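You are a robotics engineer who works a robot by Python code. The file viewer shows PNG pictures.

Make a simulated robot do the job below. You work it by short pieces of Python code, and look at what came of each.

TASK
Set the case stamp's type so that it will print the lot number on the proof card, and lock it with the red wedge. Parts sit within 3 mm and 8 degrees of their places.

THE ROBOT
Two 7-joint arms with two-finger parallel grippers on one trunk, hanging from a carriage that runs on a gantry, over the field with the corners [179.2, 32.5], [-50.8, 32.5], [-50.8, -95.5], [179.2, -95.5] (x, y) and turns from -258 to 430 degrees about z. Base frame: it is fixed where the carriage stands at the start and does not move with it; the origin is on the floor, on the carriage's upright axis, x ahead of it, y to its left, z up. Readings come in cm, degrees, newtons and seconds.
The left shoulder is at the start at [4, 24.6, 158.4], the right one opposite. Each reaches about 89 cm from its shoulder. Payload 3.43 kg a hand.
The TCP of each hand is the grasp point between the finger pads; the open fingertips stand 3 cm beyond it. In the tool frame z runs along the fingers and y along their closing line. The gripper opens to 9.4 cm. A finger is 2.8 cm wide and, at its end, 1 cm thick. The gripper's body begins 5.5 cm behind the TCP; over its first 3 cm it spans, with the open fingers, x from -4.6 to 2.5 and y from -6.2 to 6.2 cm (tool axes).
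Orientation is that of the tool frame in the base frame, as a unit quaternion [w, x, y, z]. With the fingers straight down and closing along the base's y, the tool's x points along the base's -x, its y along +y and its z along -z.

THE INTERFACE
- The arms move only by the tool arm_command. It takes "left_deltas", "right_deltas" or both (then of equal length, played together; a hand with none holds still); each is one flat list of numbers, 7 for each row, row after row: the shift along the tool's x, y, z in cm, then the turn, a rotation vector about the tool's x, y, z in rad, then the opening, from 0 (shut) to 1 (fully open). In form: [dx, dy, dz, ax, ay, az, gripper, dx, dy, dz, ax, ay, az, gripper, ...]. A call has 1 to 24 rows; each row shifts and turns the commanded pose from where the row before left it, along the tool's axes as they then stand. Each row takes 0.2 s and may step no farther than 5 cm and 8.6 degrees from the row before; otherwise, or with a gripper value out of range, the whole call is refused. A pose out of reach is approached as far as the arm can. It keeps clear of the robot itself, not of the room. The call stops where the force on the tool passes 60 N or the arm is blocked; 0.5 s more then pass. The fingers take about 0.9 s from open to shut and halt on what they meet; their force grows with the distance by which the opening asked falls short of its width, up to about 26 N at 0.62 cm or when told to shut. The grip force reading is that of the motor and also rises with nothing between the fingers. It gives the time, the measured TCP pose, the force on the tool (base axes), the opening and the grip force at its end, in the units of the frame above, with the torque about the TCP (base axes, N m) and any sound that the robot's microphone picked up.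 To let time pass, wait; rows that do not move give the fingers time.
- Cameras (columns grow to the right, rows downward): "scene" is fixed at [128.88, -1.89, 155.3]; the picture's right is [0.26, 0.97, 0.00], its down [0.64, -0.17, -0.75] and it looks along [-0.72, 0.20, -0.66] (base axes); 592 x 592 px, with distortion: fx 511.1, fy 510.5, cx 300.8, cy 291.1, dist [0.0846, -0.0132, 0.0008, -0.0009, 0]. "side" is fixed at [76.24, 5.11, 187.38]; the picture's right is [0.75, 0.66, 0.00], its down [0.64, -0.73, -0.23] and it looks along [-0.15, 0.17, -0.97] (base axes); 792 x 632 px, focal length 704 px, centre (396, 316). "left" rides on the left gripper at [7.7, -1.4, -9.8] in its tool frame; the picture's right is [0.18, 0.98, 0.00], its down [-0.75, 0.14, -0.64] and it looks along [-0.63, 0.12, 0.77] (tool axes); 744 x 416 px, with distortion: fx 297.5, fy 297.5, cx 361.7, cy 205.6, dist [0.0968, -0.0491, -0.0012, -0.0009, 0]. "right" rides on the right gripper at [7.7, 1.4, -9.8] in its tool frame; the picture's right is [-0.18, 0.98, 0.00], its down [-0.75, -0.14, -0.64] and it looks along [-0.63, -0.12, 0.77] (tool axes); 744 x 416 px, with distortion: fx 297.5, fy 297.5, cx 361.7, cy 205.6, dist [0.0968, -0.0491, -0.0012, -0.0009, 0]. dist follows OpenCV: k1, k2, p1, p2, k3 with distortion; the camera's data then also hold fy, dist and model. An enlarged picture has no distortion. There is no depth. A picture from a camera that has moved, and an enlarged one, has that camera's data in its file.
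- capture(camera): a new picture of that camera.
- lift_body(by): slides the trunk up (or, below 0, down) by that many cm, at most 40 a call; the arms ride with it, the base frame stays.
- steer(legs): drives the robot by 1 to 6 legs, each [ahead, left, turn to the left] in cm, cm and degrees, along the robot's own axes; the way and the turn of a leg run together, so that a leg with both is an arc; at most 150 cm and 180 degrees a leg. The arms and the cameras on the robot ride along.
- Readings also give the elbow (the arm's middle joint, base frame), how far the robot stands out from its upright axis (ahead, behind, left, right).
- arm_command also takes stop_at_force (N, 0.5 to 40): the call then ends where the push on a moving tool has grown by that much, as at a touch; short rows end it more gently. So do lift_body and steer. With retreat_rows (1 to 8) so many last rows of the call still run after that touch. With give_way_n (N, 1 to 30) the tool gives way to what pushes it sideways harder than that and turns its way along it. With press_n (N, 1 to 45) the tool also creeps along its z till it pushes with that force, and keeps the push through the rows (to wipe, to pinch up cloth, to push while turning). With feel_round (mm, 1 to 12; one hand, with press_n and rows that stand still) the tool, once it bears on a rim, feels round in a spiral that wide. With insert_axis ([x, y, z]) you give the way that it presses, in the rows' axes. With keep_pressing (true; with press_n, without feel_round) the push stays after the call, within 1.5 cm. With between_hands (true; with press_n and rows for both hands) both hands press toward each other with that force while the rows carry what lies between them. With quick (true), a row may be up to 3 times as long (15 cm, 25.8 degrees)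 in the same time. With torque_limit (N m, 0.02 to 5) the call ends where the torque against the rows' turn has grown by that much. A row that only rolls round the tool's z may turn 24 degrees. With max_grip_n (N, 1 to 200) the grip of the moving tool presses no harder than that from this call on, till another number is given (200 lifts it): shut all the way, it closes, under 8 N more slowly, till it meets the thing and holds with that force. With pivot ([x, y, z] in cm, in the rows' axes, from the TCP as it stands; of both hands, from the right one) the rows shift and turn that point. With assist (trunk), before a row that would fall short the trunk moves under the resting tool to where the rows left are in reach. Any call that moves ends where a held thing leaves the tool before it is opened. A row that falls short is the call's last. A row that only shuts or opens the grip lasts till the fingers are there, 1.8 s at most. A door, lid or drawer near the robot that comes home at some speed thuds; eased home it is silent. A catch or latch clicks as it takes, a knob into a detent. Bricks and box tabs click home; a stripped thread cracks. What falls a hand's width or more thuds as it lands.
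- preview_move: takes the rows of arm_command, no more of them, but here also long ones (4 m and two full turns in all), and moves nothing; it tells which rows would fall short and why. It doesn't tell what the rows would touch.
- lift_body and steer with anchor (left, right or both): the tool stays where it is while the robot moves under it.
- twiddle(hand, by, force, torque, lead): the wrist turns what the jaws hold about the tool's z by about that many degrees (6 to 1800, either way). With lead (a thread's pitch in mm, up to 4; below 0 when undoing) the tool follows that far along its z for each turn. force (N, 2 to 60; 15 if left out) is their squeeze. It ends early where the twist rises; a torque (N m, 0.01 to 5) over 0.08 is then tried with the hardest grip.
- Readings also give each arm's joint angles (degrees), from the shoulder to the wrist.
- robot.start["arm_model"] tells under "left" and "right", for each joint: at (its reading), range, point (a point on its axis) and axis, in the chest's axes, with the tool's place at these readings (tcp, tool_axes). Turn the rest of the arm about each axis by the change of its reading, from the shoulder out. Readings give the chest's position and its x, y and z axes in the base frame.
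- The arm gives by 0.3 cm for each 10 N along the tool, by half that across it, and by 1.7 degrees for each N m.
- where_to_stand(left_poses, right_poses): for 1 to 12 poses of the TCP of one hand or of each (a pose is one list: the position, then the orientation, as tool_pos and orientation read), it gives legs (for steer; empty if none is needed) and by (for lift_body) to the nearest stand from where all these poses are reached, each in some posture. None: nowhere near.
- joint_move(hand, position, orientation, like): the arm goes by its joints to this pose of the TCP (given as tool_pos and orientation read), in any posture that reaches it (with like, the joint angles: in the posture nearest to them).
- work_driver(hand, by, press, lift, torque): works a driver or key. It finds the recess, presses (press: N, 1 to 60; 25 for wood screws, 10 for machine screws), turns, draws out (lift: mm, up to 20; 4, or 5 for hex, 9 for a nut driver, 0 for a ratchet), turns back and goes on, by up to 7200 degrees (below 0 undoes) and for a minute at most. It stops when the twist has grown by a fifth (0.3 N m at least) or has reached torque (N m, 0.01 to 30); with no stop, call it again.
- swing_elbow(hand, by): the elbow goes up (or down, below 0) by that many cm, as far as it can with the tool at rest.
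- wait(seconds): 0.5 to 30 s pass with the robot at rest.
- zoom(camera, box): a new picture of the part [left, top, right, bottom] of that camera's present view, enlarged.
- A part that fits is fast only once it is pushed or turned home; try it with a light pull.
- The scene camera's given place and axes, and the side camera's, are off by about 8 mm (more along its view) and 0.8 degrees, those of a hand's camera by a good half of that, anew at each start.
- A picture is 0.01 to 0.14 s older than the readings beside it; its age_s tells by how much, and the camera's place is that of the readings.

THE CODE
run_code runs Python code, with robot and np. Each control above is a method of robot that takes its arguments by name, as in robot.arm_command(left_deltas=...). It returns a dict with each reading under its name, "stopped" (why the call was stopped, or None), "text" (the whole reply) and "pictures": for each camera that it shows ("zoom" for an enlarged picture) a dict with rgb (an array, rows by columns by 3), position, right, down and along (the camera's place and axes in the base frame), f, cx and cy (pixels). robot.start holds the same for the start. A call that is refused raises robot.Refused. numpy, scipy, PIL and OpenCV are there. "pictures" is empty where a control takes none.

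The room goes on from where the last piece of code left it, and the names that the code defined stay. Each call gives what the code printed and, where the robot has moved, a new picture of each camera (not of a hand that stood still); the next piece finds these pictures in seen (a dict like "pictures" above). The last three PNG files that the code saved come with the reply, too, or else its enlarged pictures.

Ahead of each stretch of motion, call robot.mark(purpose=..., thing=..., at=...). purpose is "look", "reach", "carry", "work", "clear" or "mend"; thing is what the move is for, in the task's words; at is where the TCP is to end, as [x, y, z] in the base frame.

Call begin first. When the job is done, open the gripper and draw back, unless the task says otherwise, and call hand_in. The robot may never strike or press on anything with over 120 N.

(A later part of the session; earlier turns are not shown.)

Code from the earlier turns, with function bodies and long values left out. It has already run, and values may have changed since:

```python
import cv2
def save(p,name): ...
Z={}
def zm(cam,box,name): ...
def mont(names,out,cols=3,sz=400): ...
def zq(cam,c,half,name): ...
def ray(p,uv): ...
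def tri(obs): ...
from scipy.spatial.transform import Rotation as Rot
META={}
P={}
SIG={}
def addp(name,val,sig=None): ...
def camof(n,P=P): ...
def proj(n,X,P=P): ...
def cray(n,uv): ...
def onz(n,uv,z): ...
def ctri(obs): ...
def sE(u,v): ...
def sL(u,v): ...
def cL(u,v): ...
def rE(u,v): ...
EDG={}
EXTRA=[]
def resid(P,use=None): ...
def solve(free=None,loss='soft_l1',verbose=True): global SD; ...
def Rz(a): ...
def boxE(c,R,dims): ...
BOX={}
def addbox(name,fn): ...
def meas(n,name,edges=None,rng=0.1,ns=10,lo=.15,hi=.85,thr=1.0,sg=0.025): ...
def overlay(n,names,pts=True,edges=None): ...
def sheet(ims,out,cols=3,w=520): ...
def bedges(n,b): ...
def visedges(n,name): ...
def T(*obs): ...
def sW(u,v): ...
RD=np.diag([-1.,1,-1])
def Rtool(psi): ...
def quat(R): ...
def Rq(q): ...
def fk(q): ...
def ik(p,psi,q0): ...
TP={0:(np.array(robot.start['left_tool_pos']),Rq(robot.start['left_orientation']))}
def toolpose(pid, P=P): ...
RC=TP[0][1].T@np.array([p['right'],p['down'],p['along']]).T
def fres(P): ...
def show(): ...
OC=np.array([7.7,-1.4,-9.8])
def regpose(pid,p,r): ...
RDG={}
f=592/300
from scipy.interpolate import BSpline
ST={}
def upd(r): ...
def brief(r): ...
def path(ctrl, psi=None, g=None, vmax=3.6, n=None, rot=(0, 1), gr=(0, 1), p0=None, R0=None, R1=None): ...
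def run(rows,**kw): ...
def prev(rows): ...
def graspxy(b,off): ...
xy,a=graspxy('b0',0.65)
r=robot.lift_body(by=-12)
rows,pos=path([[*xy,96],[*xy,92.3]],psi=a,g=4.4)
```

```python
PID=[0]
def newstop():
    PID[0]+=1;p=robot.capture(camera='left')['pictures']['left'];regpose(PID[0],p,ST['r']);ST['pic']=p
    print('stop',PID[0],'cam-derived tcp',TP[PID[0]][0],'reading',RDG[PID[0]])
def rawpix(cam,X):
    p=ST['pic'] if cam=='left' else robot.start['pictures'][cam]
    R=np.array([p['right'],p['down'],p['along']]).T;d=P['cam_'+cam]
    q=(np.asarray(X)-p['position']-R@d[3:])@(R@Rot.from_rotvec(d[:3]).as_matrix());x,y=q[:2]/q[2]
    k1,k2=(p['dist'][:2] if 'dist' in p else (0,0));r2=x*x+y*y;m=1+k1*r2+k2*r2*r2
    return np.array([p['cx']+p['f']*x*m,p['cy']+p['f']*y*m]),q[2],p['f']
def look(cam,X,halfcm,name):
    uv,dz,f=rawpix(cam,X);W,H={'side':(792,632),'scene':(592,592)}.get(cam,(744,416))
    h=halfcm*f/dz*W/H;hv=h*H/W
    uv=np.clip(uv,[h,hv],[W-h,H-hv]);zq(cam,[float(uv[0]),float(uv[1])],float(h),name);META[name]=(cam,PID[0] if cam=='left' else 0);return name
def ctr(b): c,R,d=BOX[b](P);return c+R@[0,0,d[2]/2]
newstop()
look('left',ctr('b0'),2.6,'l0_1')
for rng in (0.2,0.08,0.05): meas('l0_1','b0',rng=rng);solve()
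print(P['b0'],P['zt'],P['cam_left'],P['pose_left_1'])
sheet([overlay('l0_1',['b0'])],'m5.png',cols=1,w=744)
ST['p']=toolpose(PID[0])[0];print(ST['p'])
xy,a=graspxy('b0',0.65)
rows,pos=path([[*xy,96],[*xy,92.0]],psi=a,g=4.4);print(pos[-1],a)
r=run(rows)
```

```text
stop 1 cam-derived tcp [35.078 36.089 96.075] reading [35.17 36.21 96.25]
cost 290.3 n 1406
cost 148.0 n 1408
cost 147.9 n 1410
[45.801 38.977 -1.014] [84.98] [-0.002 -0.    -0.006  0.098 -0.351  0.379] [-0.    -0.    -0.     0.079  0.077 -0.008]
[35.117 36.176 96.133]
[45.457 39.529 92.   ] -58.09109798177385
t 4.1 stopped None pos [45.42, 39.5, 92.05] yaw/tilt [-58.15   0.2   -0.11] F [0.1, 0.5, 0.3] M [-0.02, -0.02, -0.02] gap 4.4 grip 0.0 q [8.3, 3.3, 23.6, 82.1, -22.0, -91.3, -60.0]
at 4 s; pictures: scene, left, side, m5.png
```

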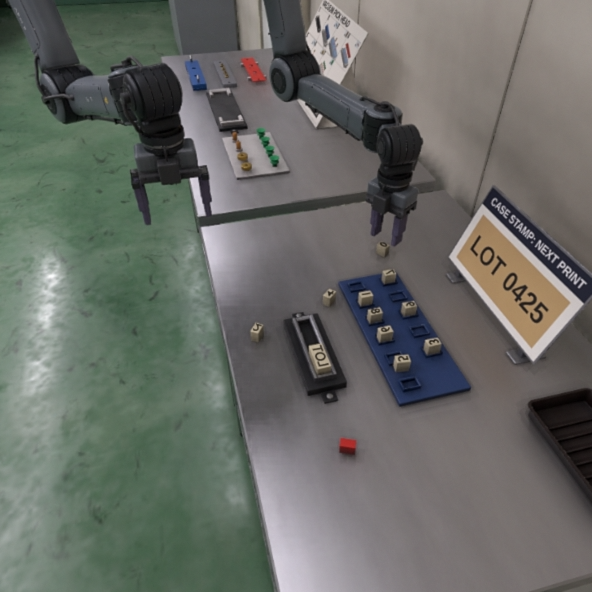

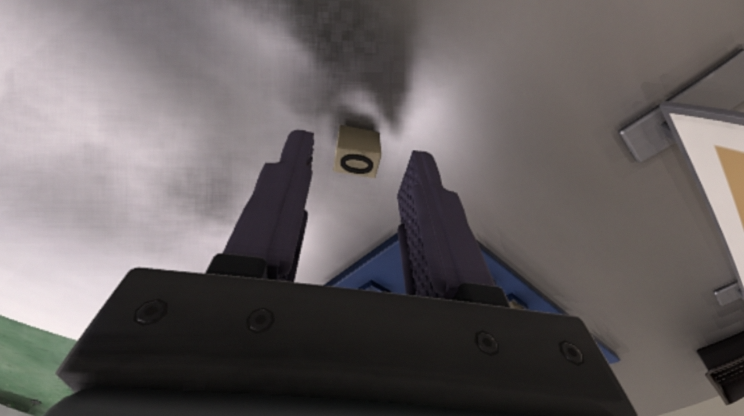

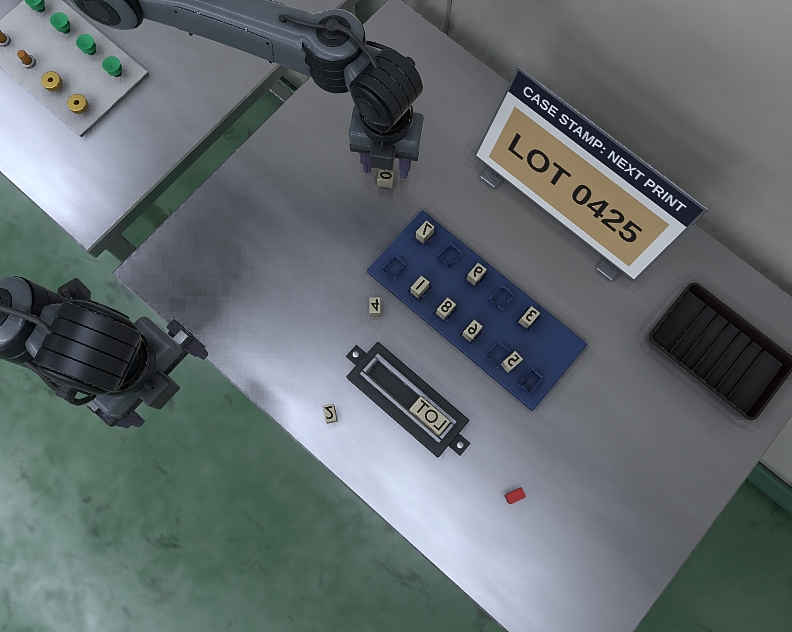

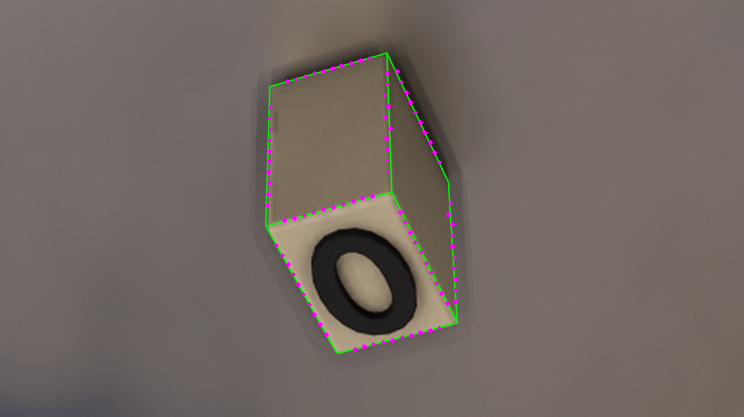

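```python
newstop()
look('left',ctr('b0'),3.0,'l0_2');look('scene',ctr('b0')+[0,0,2],4.0,'c0_2');look('side',ctr('b0')+[0,0,2],4.0,'s0_2')
for rng in (0.2,0.08,0.05): meas('l0_2','b0',rng=rng);solve()
print(P['b0'],P['zt'],P['cam_left'],P['pose_left_2'],P['dims'])
def fingpts(pid,gap,P=P):
    a,b,c,x0=P['fing'];t,R=toolpose(pid,P)
    return {(sx,sy):t+R@[sx*a+x0,sy*(b-4.7+gap/2),c] for sx in (1,-1) for sy in (1,-1)}
def ovf(n,names,pid=None,gap=None):
    im=overlay(n,names)
    for X in fingpts(PID[0] if pid is None else pid,ST['gap'] if gap is None else gap).values():
        u=proj(n,X)[0];cv2.drawMarker(im,(int(u[0]),int(u[1])),(255,255,0),cv2.MARKER_CROSS,10,1)
    return im
def intool(b):
    t,R=toolpose(PID[0]);c,Rb,d=BOX[b](P)
    return R.T@(c+Rb@[0,0,d[2]]-t),np.degrees(Rot.from_matrix((R@RD).T@Rb).as_euler('ZYX'))
print(intool('b0'))
sheet([ovf(n,['b0']) for n in ['l0_2','c0_2','s0_2']],'m6.png',cols=2,w=744)
```

```text
stop 2 cam-derived tcp [45.348 39.55  91.86 ] reading [45.42 39.5  92.05]
cost 200.4 n 1484
cost 175.8 n 1486
cost 164.0 n 1485
[45.786 38.943 -1.015] [84.995] [-0.004 -0.001 -0.006  0.105 -0.384  0.368] [-0.001  0.    -0.     0.042  0.062 -0.057] [1.57  2.383 2.48 ]
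(array([-0.74 ,  0.013,  4.478]), array([-0.022, -0.117,  0.161]))
at 4 s; pictures: m6.png
```

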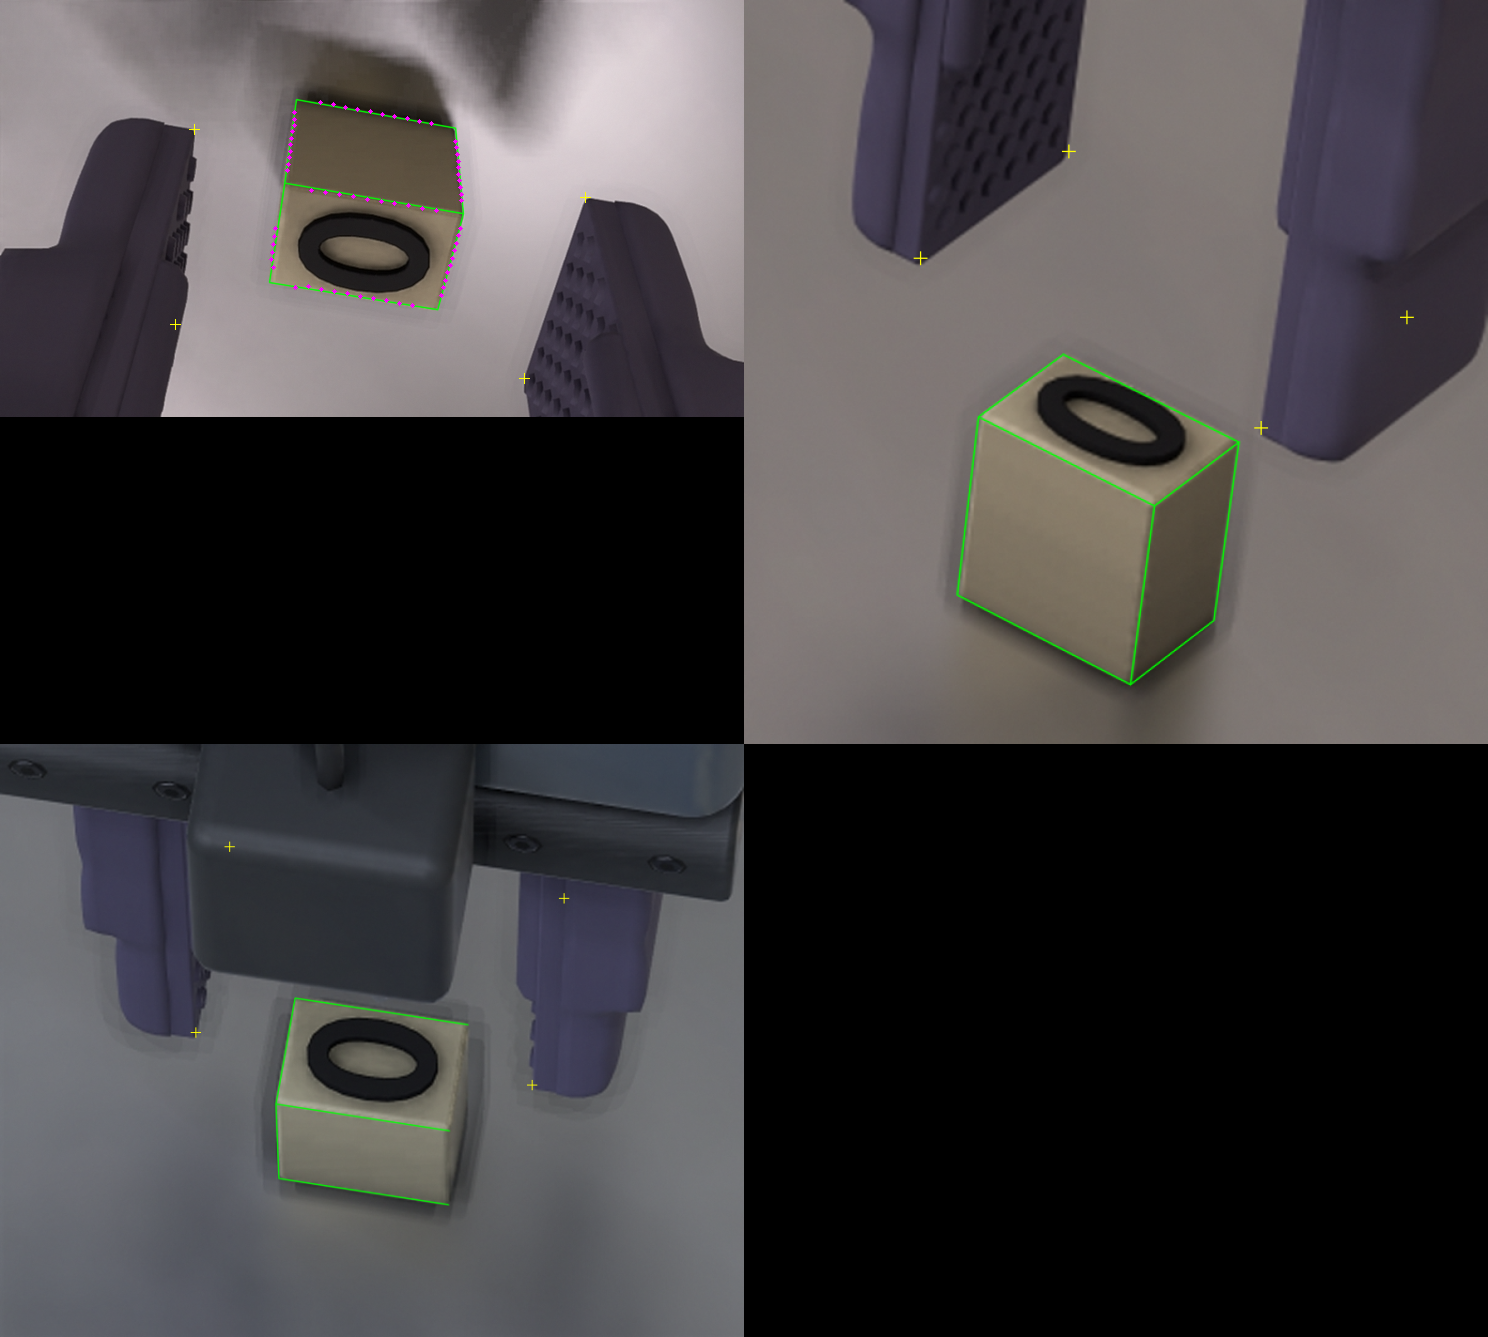

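```python
FO2=[]
def fres2(P):
    r=[np.zeros(0)]
    for n,pid,gap,sx,sy,uv in FO2:
        X=fingpts(pid,gap,P)[(sx,sy)];r.append((proj(n,X,P)[0]-uv)/(0.03*Z[n]['f']/np.linalg.norm(X-Z[n]['position'])))
    return np.concatenate(r)
EXTRA.append(fres2)
a_=592/744;b_=792/744
FO2+=[('c0_2',2,4.4,-1,-1,((919-744)*a_,264*a_)),('c0_2',2,4.4,1,-1,((1067-744)*a_,157*a_)),('c0_2',2,4.4,-1,1,((1263-744)*a_,433*a_)),
 ('s0_2',2,4.4,-1,-1,(195*b_,(1037-744)*b_)),('s0_2',2,4.4,-1,1,(534*b_,(1090-744)*b_)),
 ('l0_2',2,4.4,1,-1,(194,129)),('l0_2',2,4.4,1,1,(587,198)),('l0_2',2,4.4,-1,1,(524,379))]
solve();print(fres2(P),P['fing'],P['hold'],P['lot'],P['zt']);q,e=intool('b0');print(q,e)
d=q-np.array([-0.72,0,2.03]);print(d)
g=ST['g'];g2=3.3/9.4
rows=[[*(d*.4),0,0,0,g-(g-g2)*.4],[*(d*.4),0,0,0,g-(g-g2)*.8],[*(d*.2),0,0,0,g2],[0,0,0,0,0,0,0]]
r=run(rows,max_grip_n=16);print(r['text'])
```

```text
cost 165.6 n 1501
[-0.11  -0.346 -0.036 -0.367 -1.109  0.348  0.139 -0.119 -0.317 -0.379  0.217  0.272 -0.142 -0.129  0.494 -0.236] [1.367 4.786 2.957 0.007] [70.404 15.53   0.001 87.758] [74.425 15.531  0.001 89.133] [85.024]
[-0.713  0.003  4.429] [-0.042 -0.116  0.165]
[0.007 0.003 2.399]
t 5.9 stopped None pos [45.44, 39.6, 89.54] yaw/tilt [-58.15   0.14  -0.21] F [-0.4, 0.1, 0.6] M [-0.01, 0.0, 0.0] gap 2.31 grip 14.4 q [8.4, 4.7, 22.0, 77.6, -21.4, -87.1, -59.3]
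t: 5.9
left_tool_pos: [45.44, 39.6, 89.54]
left_orientation: [-0.002, 0.486, 0.874, -0.001]
left_force: [-0.4, 0.1, 0.6]
left_wrist_torque: [-0.01, 0.0, 0.0]
left_finger_gap: 2.31
left_finger_force: 14.4
left_joint angles: [8.4, 4.7, 22.0, 77.6, -21.4, -87.1, -59.3]
left_elbow: [11.85, 28.33, 113.48]
right_tool_pos: [48.96, -3.6, 107.47]
right_orientation: [0.0, -0.001, 1.0, 0.0]
right_force: [-0.5, 0.0, -0.4]
right_wrist_torque: [0.0, 0.0, -0.04]
right_finger_gap: 9.4
right_finger_force: 0.1
right_joint angles: [19.8, -6.9, -26.8, 91.3, 7.8, -112.2, 20.2]
right_elbow: [18.2, -19.12, 115.81]
left joints allow a turn about the tool's z of: [200.0, -360.0]
trunk travel left (down, up): [-61.7, 16.4]
robot x, y, heading: [0.18, -0.13, -0.3]
stands out: [53.8, 9.4, 47.9, 31.0]
chest position: [0.13, -0.03, 146.35]
chest axes: [[1.0, 0.0, 0.0], [0.0, 1.0, 0.0], [0.0, 0.0, 1.0]]
at 6 s; pictures: scene, left, side
```

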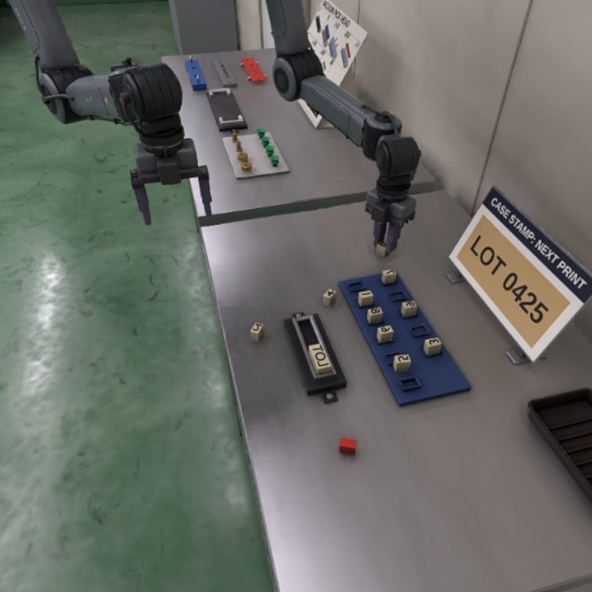

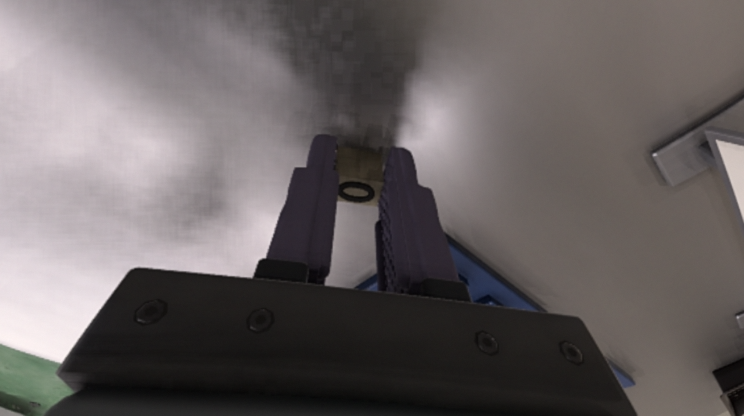

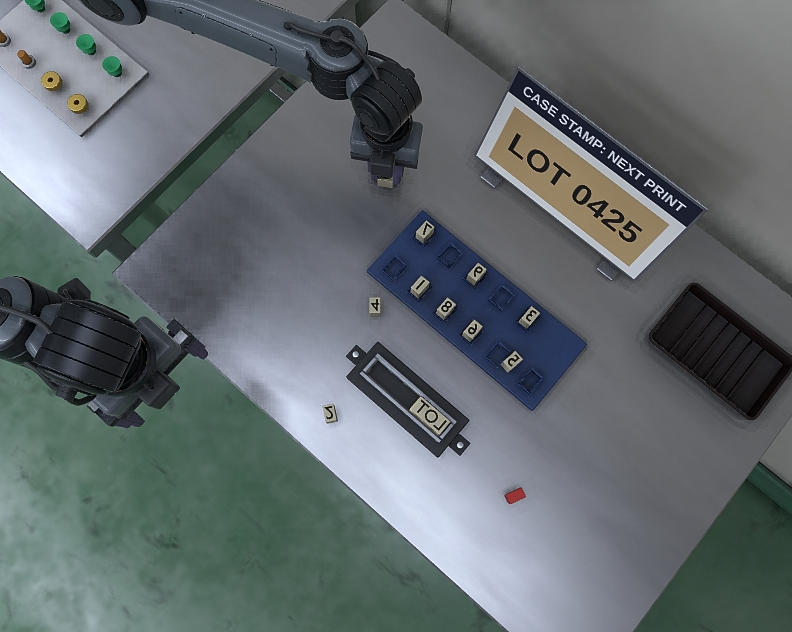

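```python
newstop()
look('scene',ctr('b0')+[0,0,1],3.0,'c0_3');look('left',ctr('b0'),2.5,'l0_3')
sheet([ovf(n,['b0']) for n in ['l0_3','c0_3']],'m7.png',cols=2,w=600)
print(intool('b0'))
ST['p']=toolpose(PID[0])[0];p=ST['p']
robot.mark(purpose='carry',thing='type 0',at=[70.2,15.5,91.1])
rows,pos=path([p+[0,0,5.5],[40.5,33,96.5]],psi=0,rot=(.15,1));prev(rows)
r=run(rows)
if r['stopped'] is None and r['left_finger_gap']>2:
    r=robot.steer(legs=[[30,-12,0]]);upd(r);brief(r);print(r['text'])
```

```text
stop 3 cam-derived tcp [45.332 39.638 89.369] reading [45.44 39.6  89.54]
(array([-0.822,  0.01 ,  1.865]), array([-0.117, -0.127,  0.2  ]))
10 every row is in reach
t 8.2 stopped None pos [40.64, 32.8, 96.71] yaw/tilt [-0.   -0.34  0.11] F [-0.8, 0.1, -0.4] M [0.04, 0.0, 0.01] gap 2.31 grip 14.4 q [-3.1, 0.2, 11.3, 103.1, 3.9, -99.7, -15.1]
t 10.2 stopped None pos [70.46, 20.9, 96.72] yaw/tilt [-0.12 -0.46  0.23] F [-0.6, -1.0, -1.0] M [-0.02, 0.02, 0.0] gap 2.31 grip 14.6 q [-3.0, 0.2, 11.3, 103.1, 3.9, -99.8, -15.1]
t: 10.2
left_tool_pos: [70.46, 20.9, 96.72]
left_orientation: [0.004, 0.001, 1.0, 0.002]
left_force: [-0.6, -1.0, -1.0]
left_wrist_torque: [-0.02, 0.02, 0.0]
left_finger_gap: 2.31
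left_finger_force: 14.6
left_joint angles: [-3.0, 0.2, 11.3, 103.1, 3.9, -99.8, -15.1]
left_elbow: [34.96, 13.44, 112.32]
right_tool_pos: [78.5, -15.8, 107.43]
right_orientation: [0.0, 0.002, 1.0, -0.001]
right_force: [0.3, 0.3, -0.7]
right_wrist_torque: [0.02, 0.04, 0.03]
right_finger_gap: 9.4
right_finger_force: 0.1
right_joint angles: [19.8, -7.0, -26.7, 91.2, 7.8, -112.2, 20.2]
right_elbow: [47.59, -31.11, 115.56]
trunk travel left (down, up): [-61.7, 16.4]
robot x, y, heading: [29.61, -12.08, -0.3]
stands out: [54.0, 9.4, 37.7, 31.0]
chest position: [29.58, -11.98, 146.45]
chest axes: [[1.0, -0.0035, 0.0011], [0.0035, 1.0, -0.0004], [-0.0011, 0.0004, 1.0]]
at 10 s; pictures: scene, right, left, side, m7.png
```

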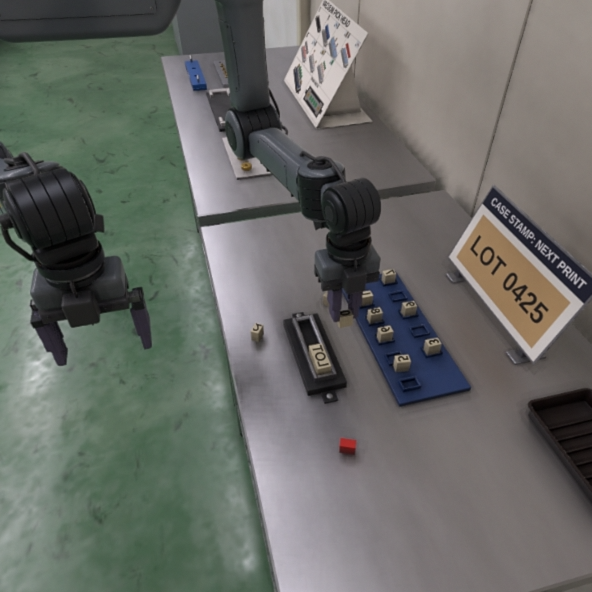

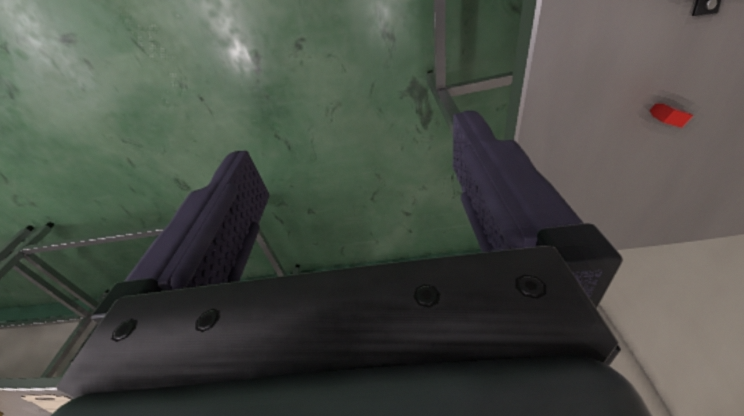

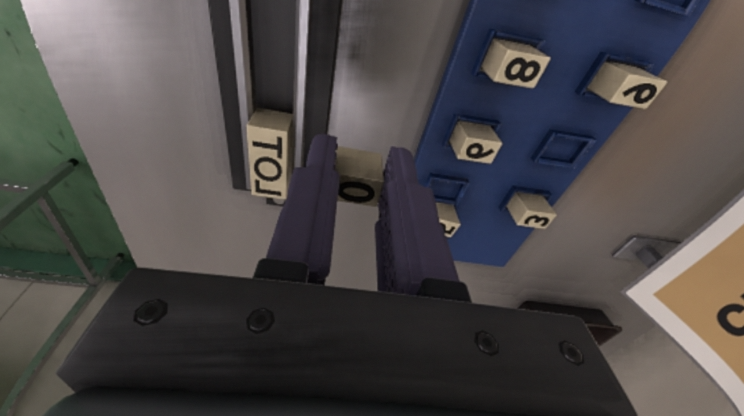

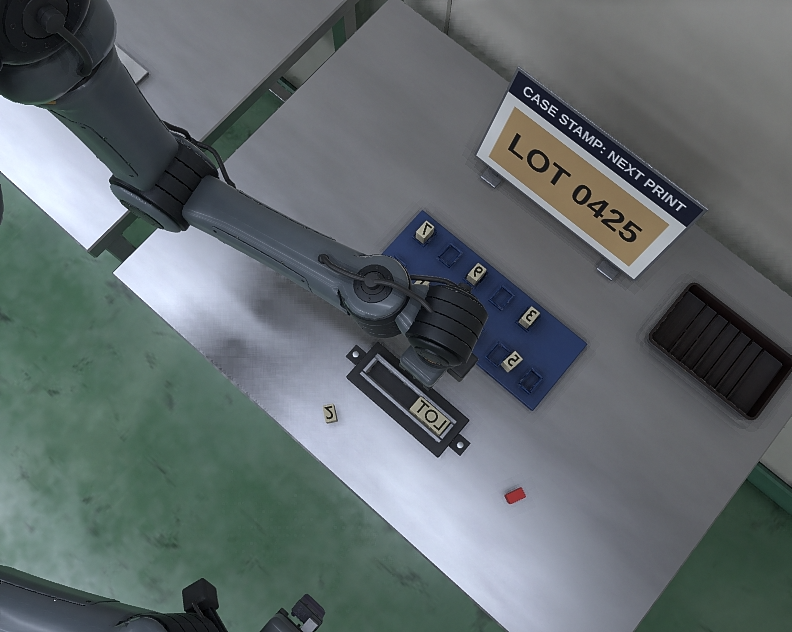

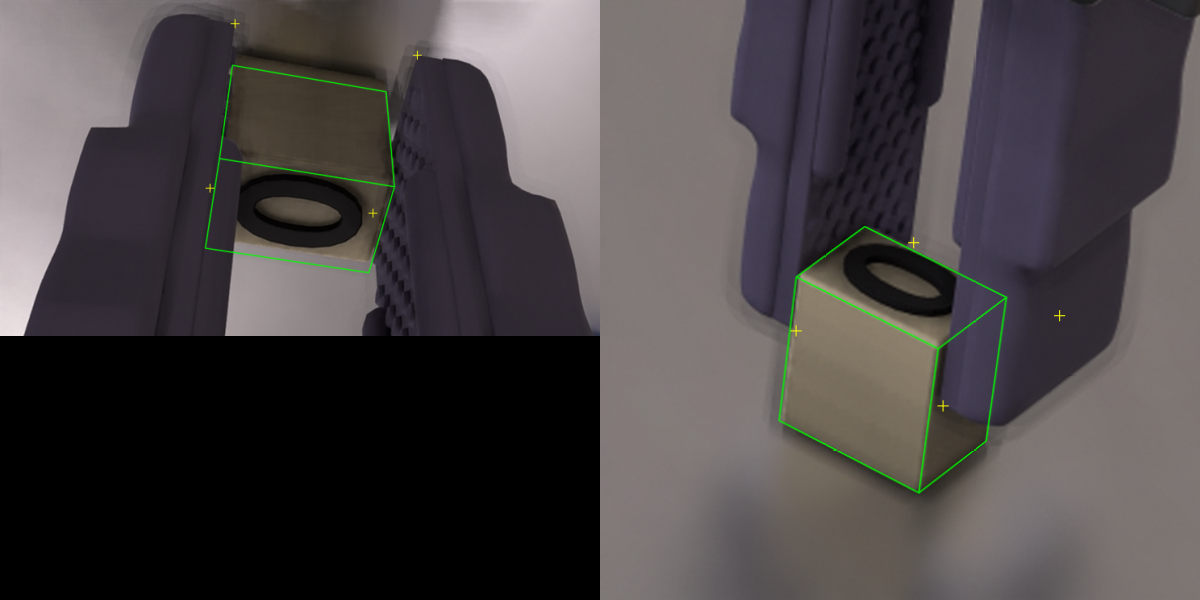

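```python
meas('l0_3','b0',edges=[3,7,5],rng=.2,lo=.25,hi=.75);print(visedges('l0_3','b0'))
solve();meas('l0_3','b0',edges=[3,7,5],rng=.06,lo=.25,hi=.75);solve();q,e=intool('b0');print(q,e)
def addheld(name,pid,q,e=(0,0,0),dims='dims'):
    # block in the tool frame: q = middle of its top face
    addp(name,np.r_[q,np.radians(e)],[.3,.05,.3,.02,.05,.02])
def heldbox(name,pid,dimf=lambda P:P['dims']):
    def fn(P):
        t,R=toolpose(pid,P);h=P[name];Rb=R@RD@Rot.from_euler('ZYX',h[3:]).as_matrix();d=dimf(P)
        return t+R@h[:3]-Rb@[0,0,d[2]],Rb,d
    addbox('%s@%d'%(name,pid),fn);return '%s@%d'%(name,pid)
addheld('h0',3,q,e)
newstop();hb=heldbox('h0',4)
look('left',ctr('lot'),4.0,'lL_4');look('left',[67.5,15.5,87.7],4.0,'lR_4');look('left',ctr(hb),2.5,'lh_4');look('scene',ctr(hb)+[0,0,.5],3.0,'ch_4')
zq('right',(671,114),40,'rW')
sheet([ovf('lL_4',['lot','rails']),ovf('lR_4',['lot','rails']),ovf('lh_4',[hb]),Z['rW']['rgb'].astype(np.uint8),ovf('ch_4',[hb])],'m8.png',cols=2,w=744)
```

```text
[3, 4, 5, 6, 7, 8, 11]
cost 266.1 n 1539
cost 172.8 n 1536
[-0.697 -0.017  1.963] [-0.073 -0.062  0.185]
stop 4 cam-derived tcp [70.31  20.887 96.742] reading [70.46 20.9  96.72]
at 10 s; pictures: m8.png
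```

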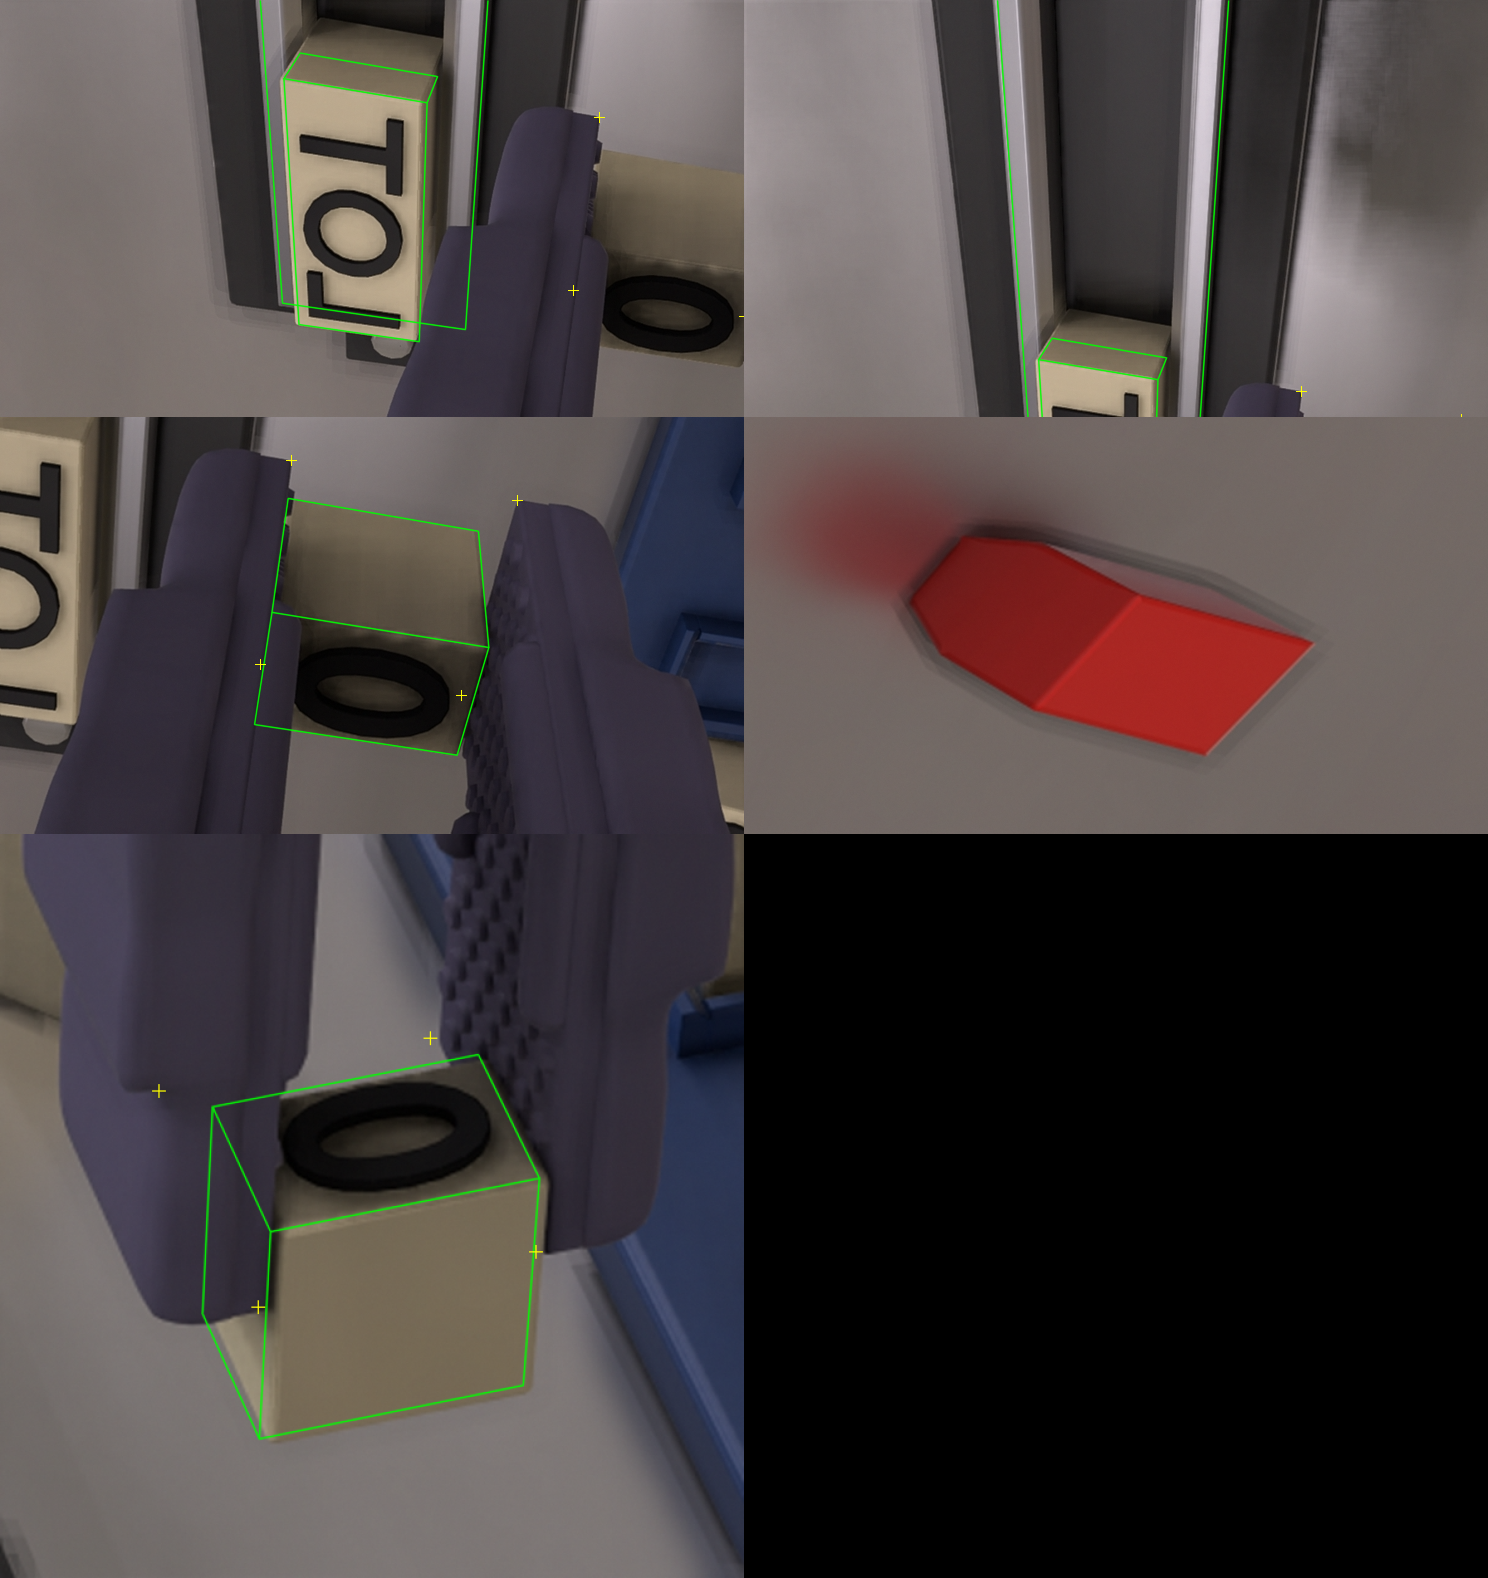

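```python
def measm(n,name,spec,rng,**kw):
    # spec: {edge:(lo,hi)}
    I=[];Q=[]
    for e_,(lo,hi) in spec.items():
        meas(n,name,edges=[e_],rng=rng,lo=lo,hi=hi,**kw)
        if (n,name) in EDG: a,b,sg=EDG.pop((n,name));I.append(a);Q.append(b)
    if I: EDG[(n,name)]=(np.concatenate(I),np.concatenate(Q),sg)
HL={3:(.2,.8),7:(.25,.8),5:(.3,.85),11:(.1,.5),8:(.02,.15)}
HS={1:(.15,.85),5:(.15,.85),9:(.08,.5),10:(.08,.5),0:(.3,.85),7:(.2,.65)}
def fitheld(nl,nc,hb,rng):
    if nl: measm(nl,hb,{3:(.2,.8),7:(.2,.7),5:(.3,.85)},rng)
    if nc: measm(nc,hb,HS,rng)
for rng in (.13,.06):
    fitheld('lh_4','ch_4',hb,rng)
    measm('lL_4','lot',{4:(.1,.9),6:(.1,.9),7:(.15,.85),5:(.15,.85)},rng*.7)
    meas('lR_4','rails',edges=[4,6],rng=rng*.7,ns=20,lo=.1,hi=.6)
    solve()
for k_ in ['h0','hold','hdim','lot','ldim','dims','cam_left','pose_left_4']: print(k_,P[k_],SD[k_])
sheet([ovf('lL_4',['lot']),ovf('lR_4',['rails']),ovf('lh_4',[hb]),ovf('ch_4',[hb])],'m9.png',cols=2,w=600)
def bottom(hb): return BOX[hb](P)[0]
def tcp_for(h,Xb,yaw,height=2.5):
    # hand pose that puts the held block's bottom middle at Xb, upright, with that yaw
    Rb=Rz(yaw);R=Rb@Rot.from_euler('ZYX',P[h][3:]).as_matrix().T@RD.T
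    return np.array(Xb)+[0,0,height]-R@P[h][:3],R
lotx=P['lot'][0]-2.7;print('LOT face',lotx)
t,R=tcp_for('h0',[lotx-.8-.35,P['hold'][1],P['hold'][3]+.6],P['hold'][2]);print(t,np.degrees(Rot.from_matrix(R@RD.T).as_euler('ZYX')))
ST['p'],ST['R']=toolpose(4);rows,pos=path([[t[0],t[1],ST['p'][2]-.5],t],R1=R,vmax=2.5);prev(rows);print(pos)
```

```text
cost 253.4 n 1684
cost 193.1 n 1685
h0 [-0.685  0.007  1.961 -0.    -0.01   0.001] [0.038 0.023 0.093 0.007 0.005 0.009]
hold [70.427 15.519  0.001 87.746] [0.06  0.048 0.001 0.093]
hdim [14.787  3.889  1.3  ] [0.026 0.009 0.02 ]
lot [74.452 15.52   0.001 89.123] [0.064 0.051 0.003 0.094]
ldim [5.412 2.388] [0.013 0.008]
dims [1.569 2.381 2.487] [0.004 0.005 0.007]
cam_left [-0.003 -0.001 -0.006  0.099 -0.374  0.354] [0.002 0.002 0.001 0.028 0.064 0.074]
pose_left_4 [-0.     0.     0.     0.01   0.016  0.068] [0.001 0.001 0.001 0.044 0.046 0.043]
LOT face 71.75248401591065
[69.937 15.514 92.813] [ 0.065  0.547 -0.074]
4 every row is in reach
[[70.363 20.909 96.702]
 [70.267 19.69  96.54 ]
 [70.082 17.358 95.788]
 [69.953 15.718 94.023]
 [69.937 15.514 92.813]]
at 10 s; pictures: scene, side, m9.png
```

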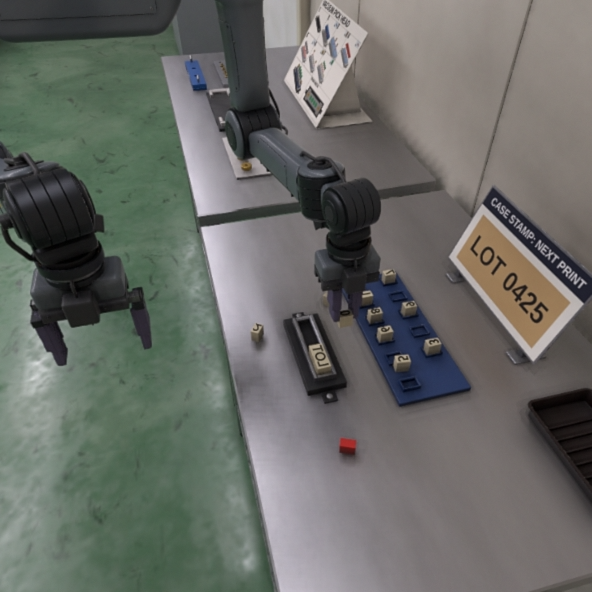

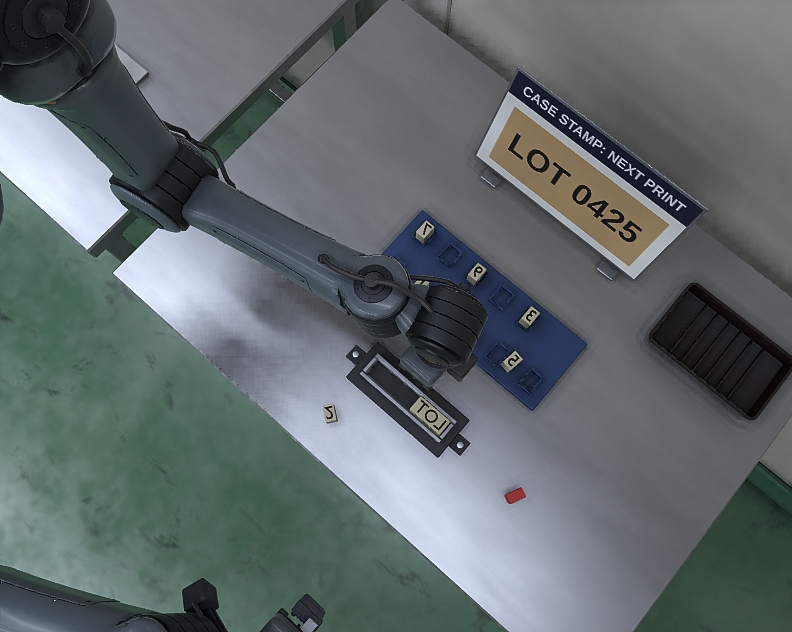

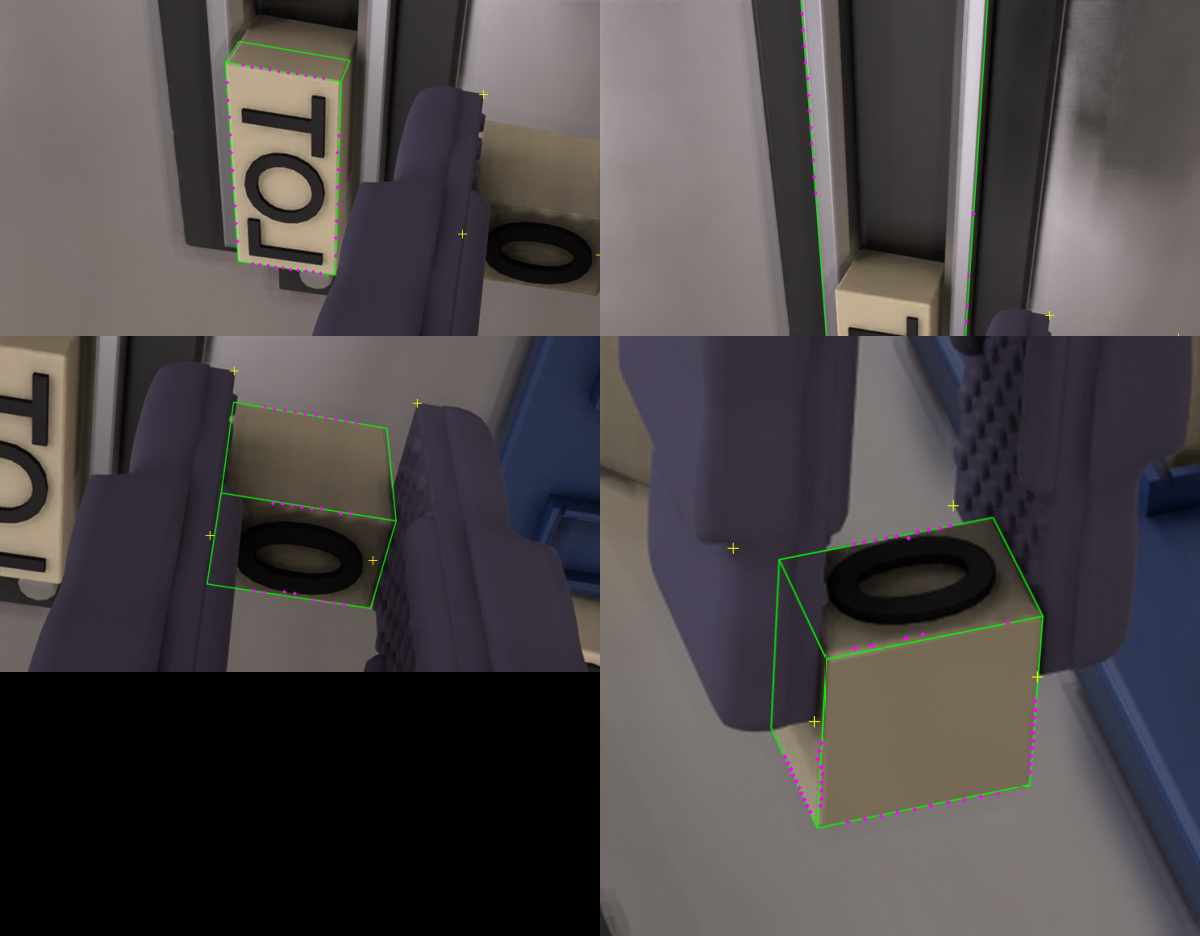

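```python
SIG['h0'][3:]=.003;solve();print(P['h0'])
t,R=tcp_for('h0',[P['lot'][0]-2.7-.8-.35,P['hold'][1],P['hold'][3]+.5],P['hold'][2]);print(t,np.degrees(Rot.from_matrix(R@RD.T).as_euler('ZYX')))
ST['p'],ST['R']=toolpose(4);rows,pos=path([[t[0],t[1],ST['p'][2]-.5],t],R1=R,n=6)
r=run(rows)
newstop();hb=heldbox('h0',5)
look('left',ctr(hb)+[0,0,-1],3.6,'lh_5');look('scene',ctr(hb)+[0,0,-.5],3.5,'ch_5');look('left',[66.5,15.5,87.7],3.0,'lR_5')
sheet([ovf('lh_5',[hb,'rails','lot']),ovf('lR_5',['rails']),ovf('ch_5',[hb,'rails','lot'])],'m10.png',cols=2,w=744)
```

```text
cost 193.9 n 1685
[-0.698  0.002  1.972 -0.001 -0.003  0.003]
[69.913 15.518 92.714] [ 0.105  0.166 -0.179]
t 11.6 stopped None pos [69.84, 15.42, 92.72] yaw/tilt [-0.11  0.23 -0.11] F [0.3, 0.0, -0.1] M [-0.04, -0.03, -0.01] gap 2.31 grip 15.0 q [-4.9, 0.1, 3.1, 98.8, 5.4, -94.1, -8.3]
stop 5 cam-derived tcp [69.774 15.471 92.768] reading [69.84 15.42 92.72]
at 12 s; pictures: scene, left, side, m10.png
```

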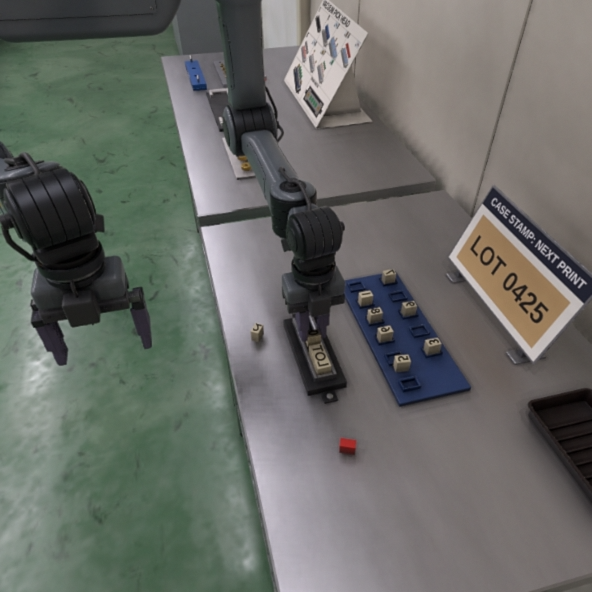

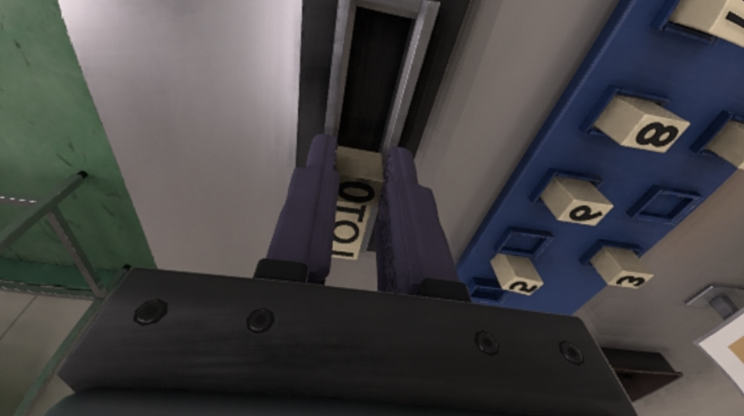

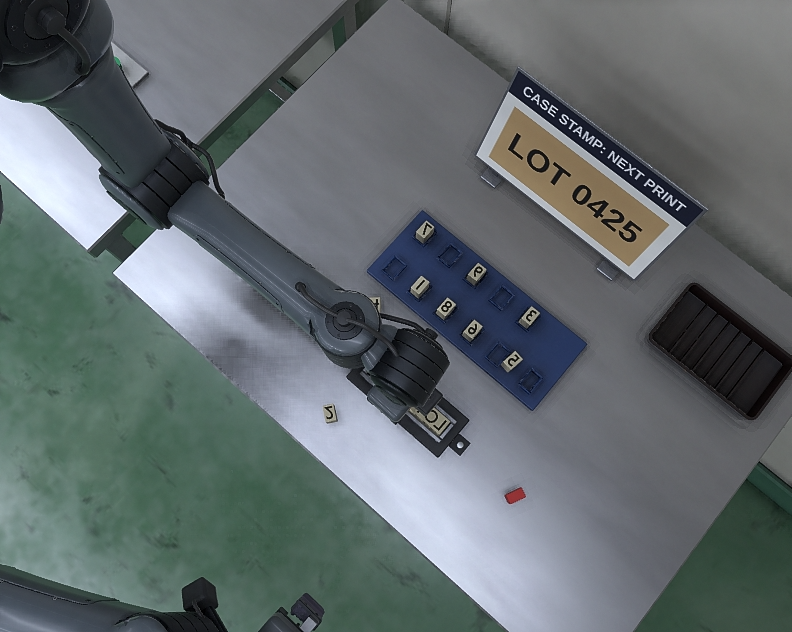

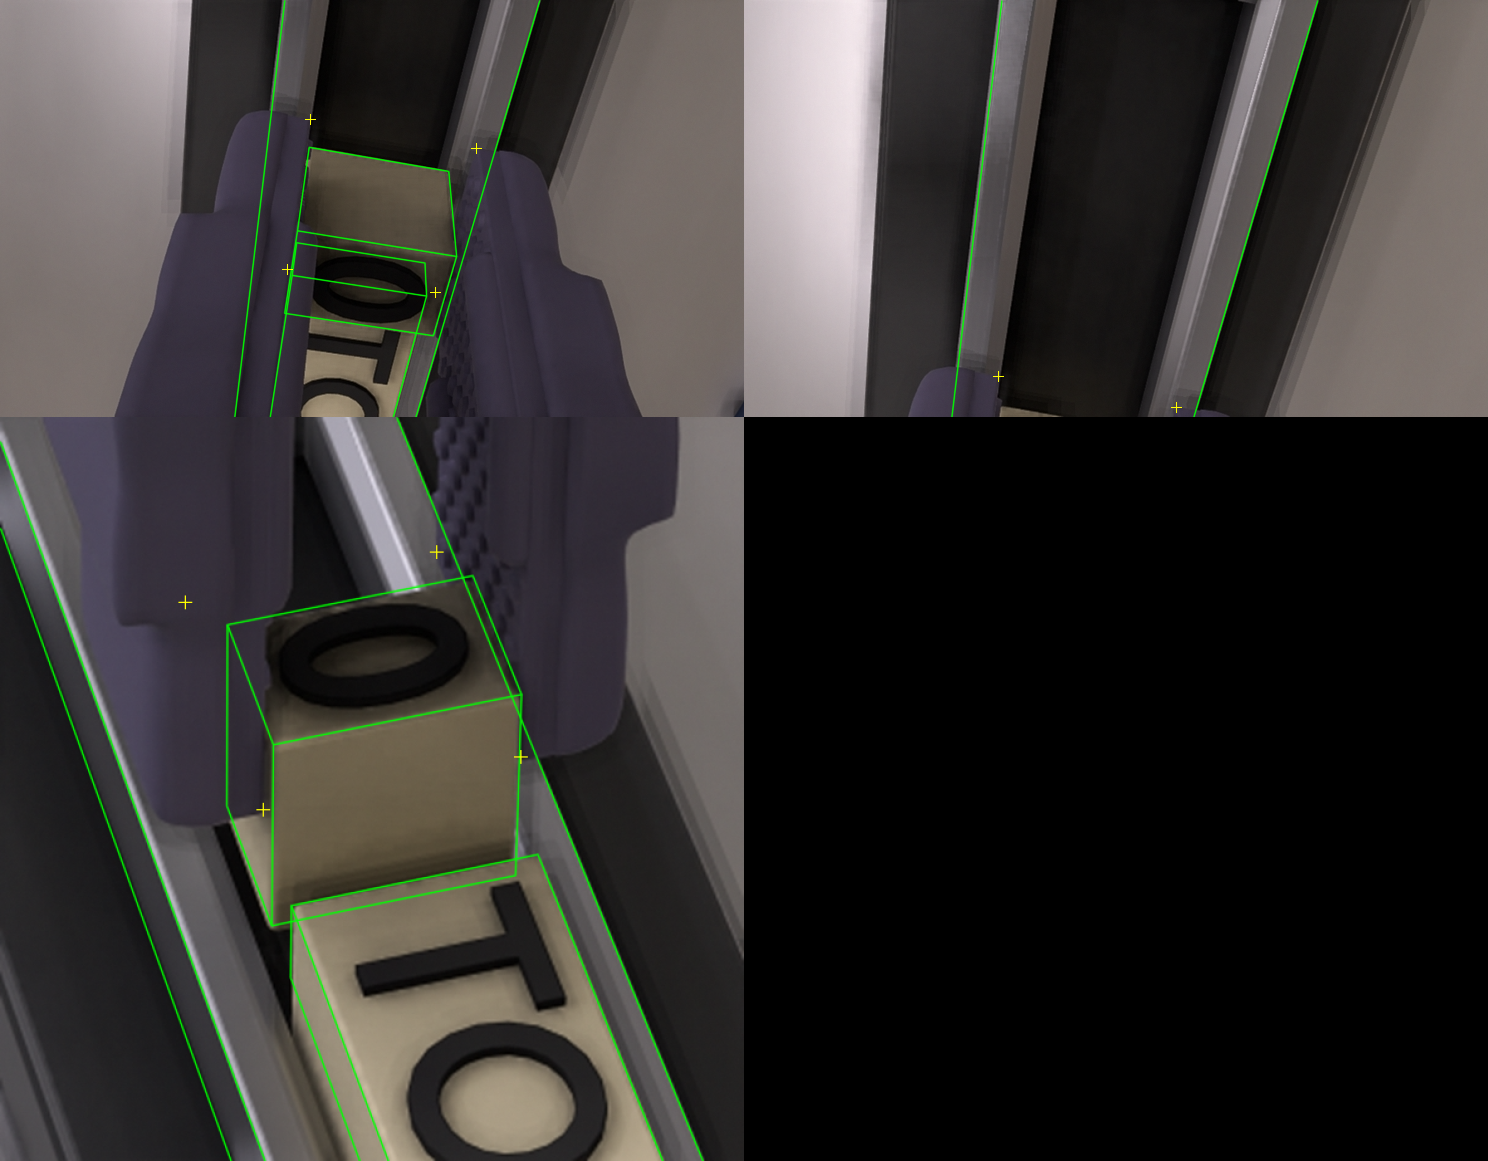

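```python
look('left',[63.5,15.5,87.7],2.0,'lE_5')
HS2={9:(.1,.5),10:(.25,.5),0:(.3,.85),7:(.35,.65)}
for rng in (.08,.05):
    measm('lh_5',hb,{3:(.2,.8),7:(.2,.7)},rng);measm('ch_5',hb,HS2,rng)
    meas('lR_5','rails',edges=[4,6],rng=rng,ns=20,lo=.08,hi=.36)
    meas('lE_5','rails',edges=[4,6,7],rng=rng,ns=40,lo=.02,hi=.98)
    measm('lh_5','lot',{6:(.7,.85)},rng)
    solve()
print(bottom(hb),P['hold'],P['lot'],P['h0'],np.degrees(Rot.from_matrix(BOX[hb](P)[1]).as_euler('ZYX')))
sheet([ovf('lh_5',[hb]),ovf('lE_5',['rails']),ovf('ch_5',[hb]),ovf('lR_5',['rails'])],'m11.png',cols=2,w=744)
```

```text
cost 206.6 n 1796
cost 205.1 n 1797
[70.454 15.449 88.226] [70.454 15.493  0.001 87.756] [74.485 15.494  0.001 89.139] [-0.689 -0.008  1.963 -0.001 -0.003  0.002] [-0.09   0.035 -0.029]
at 12 s; pictures: m11.png
```

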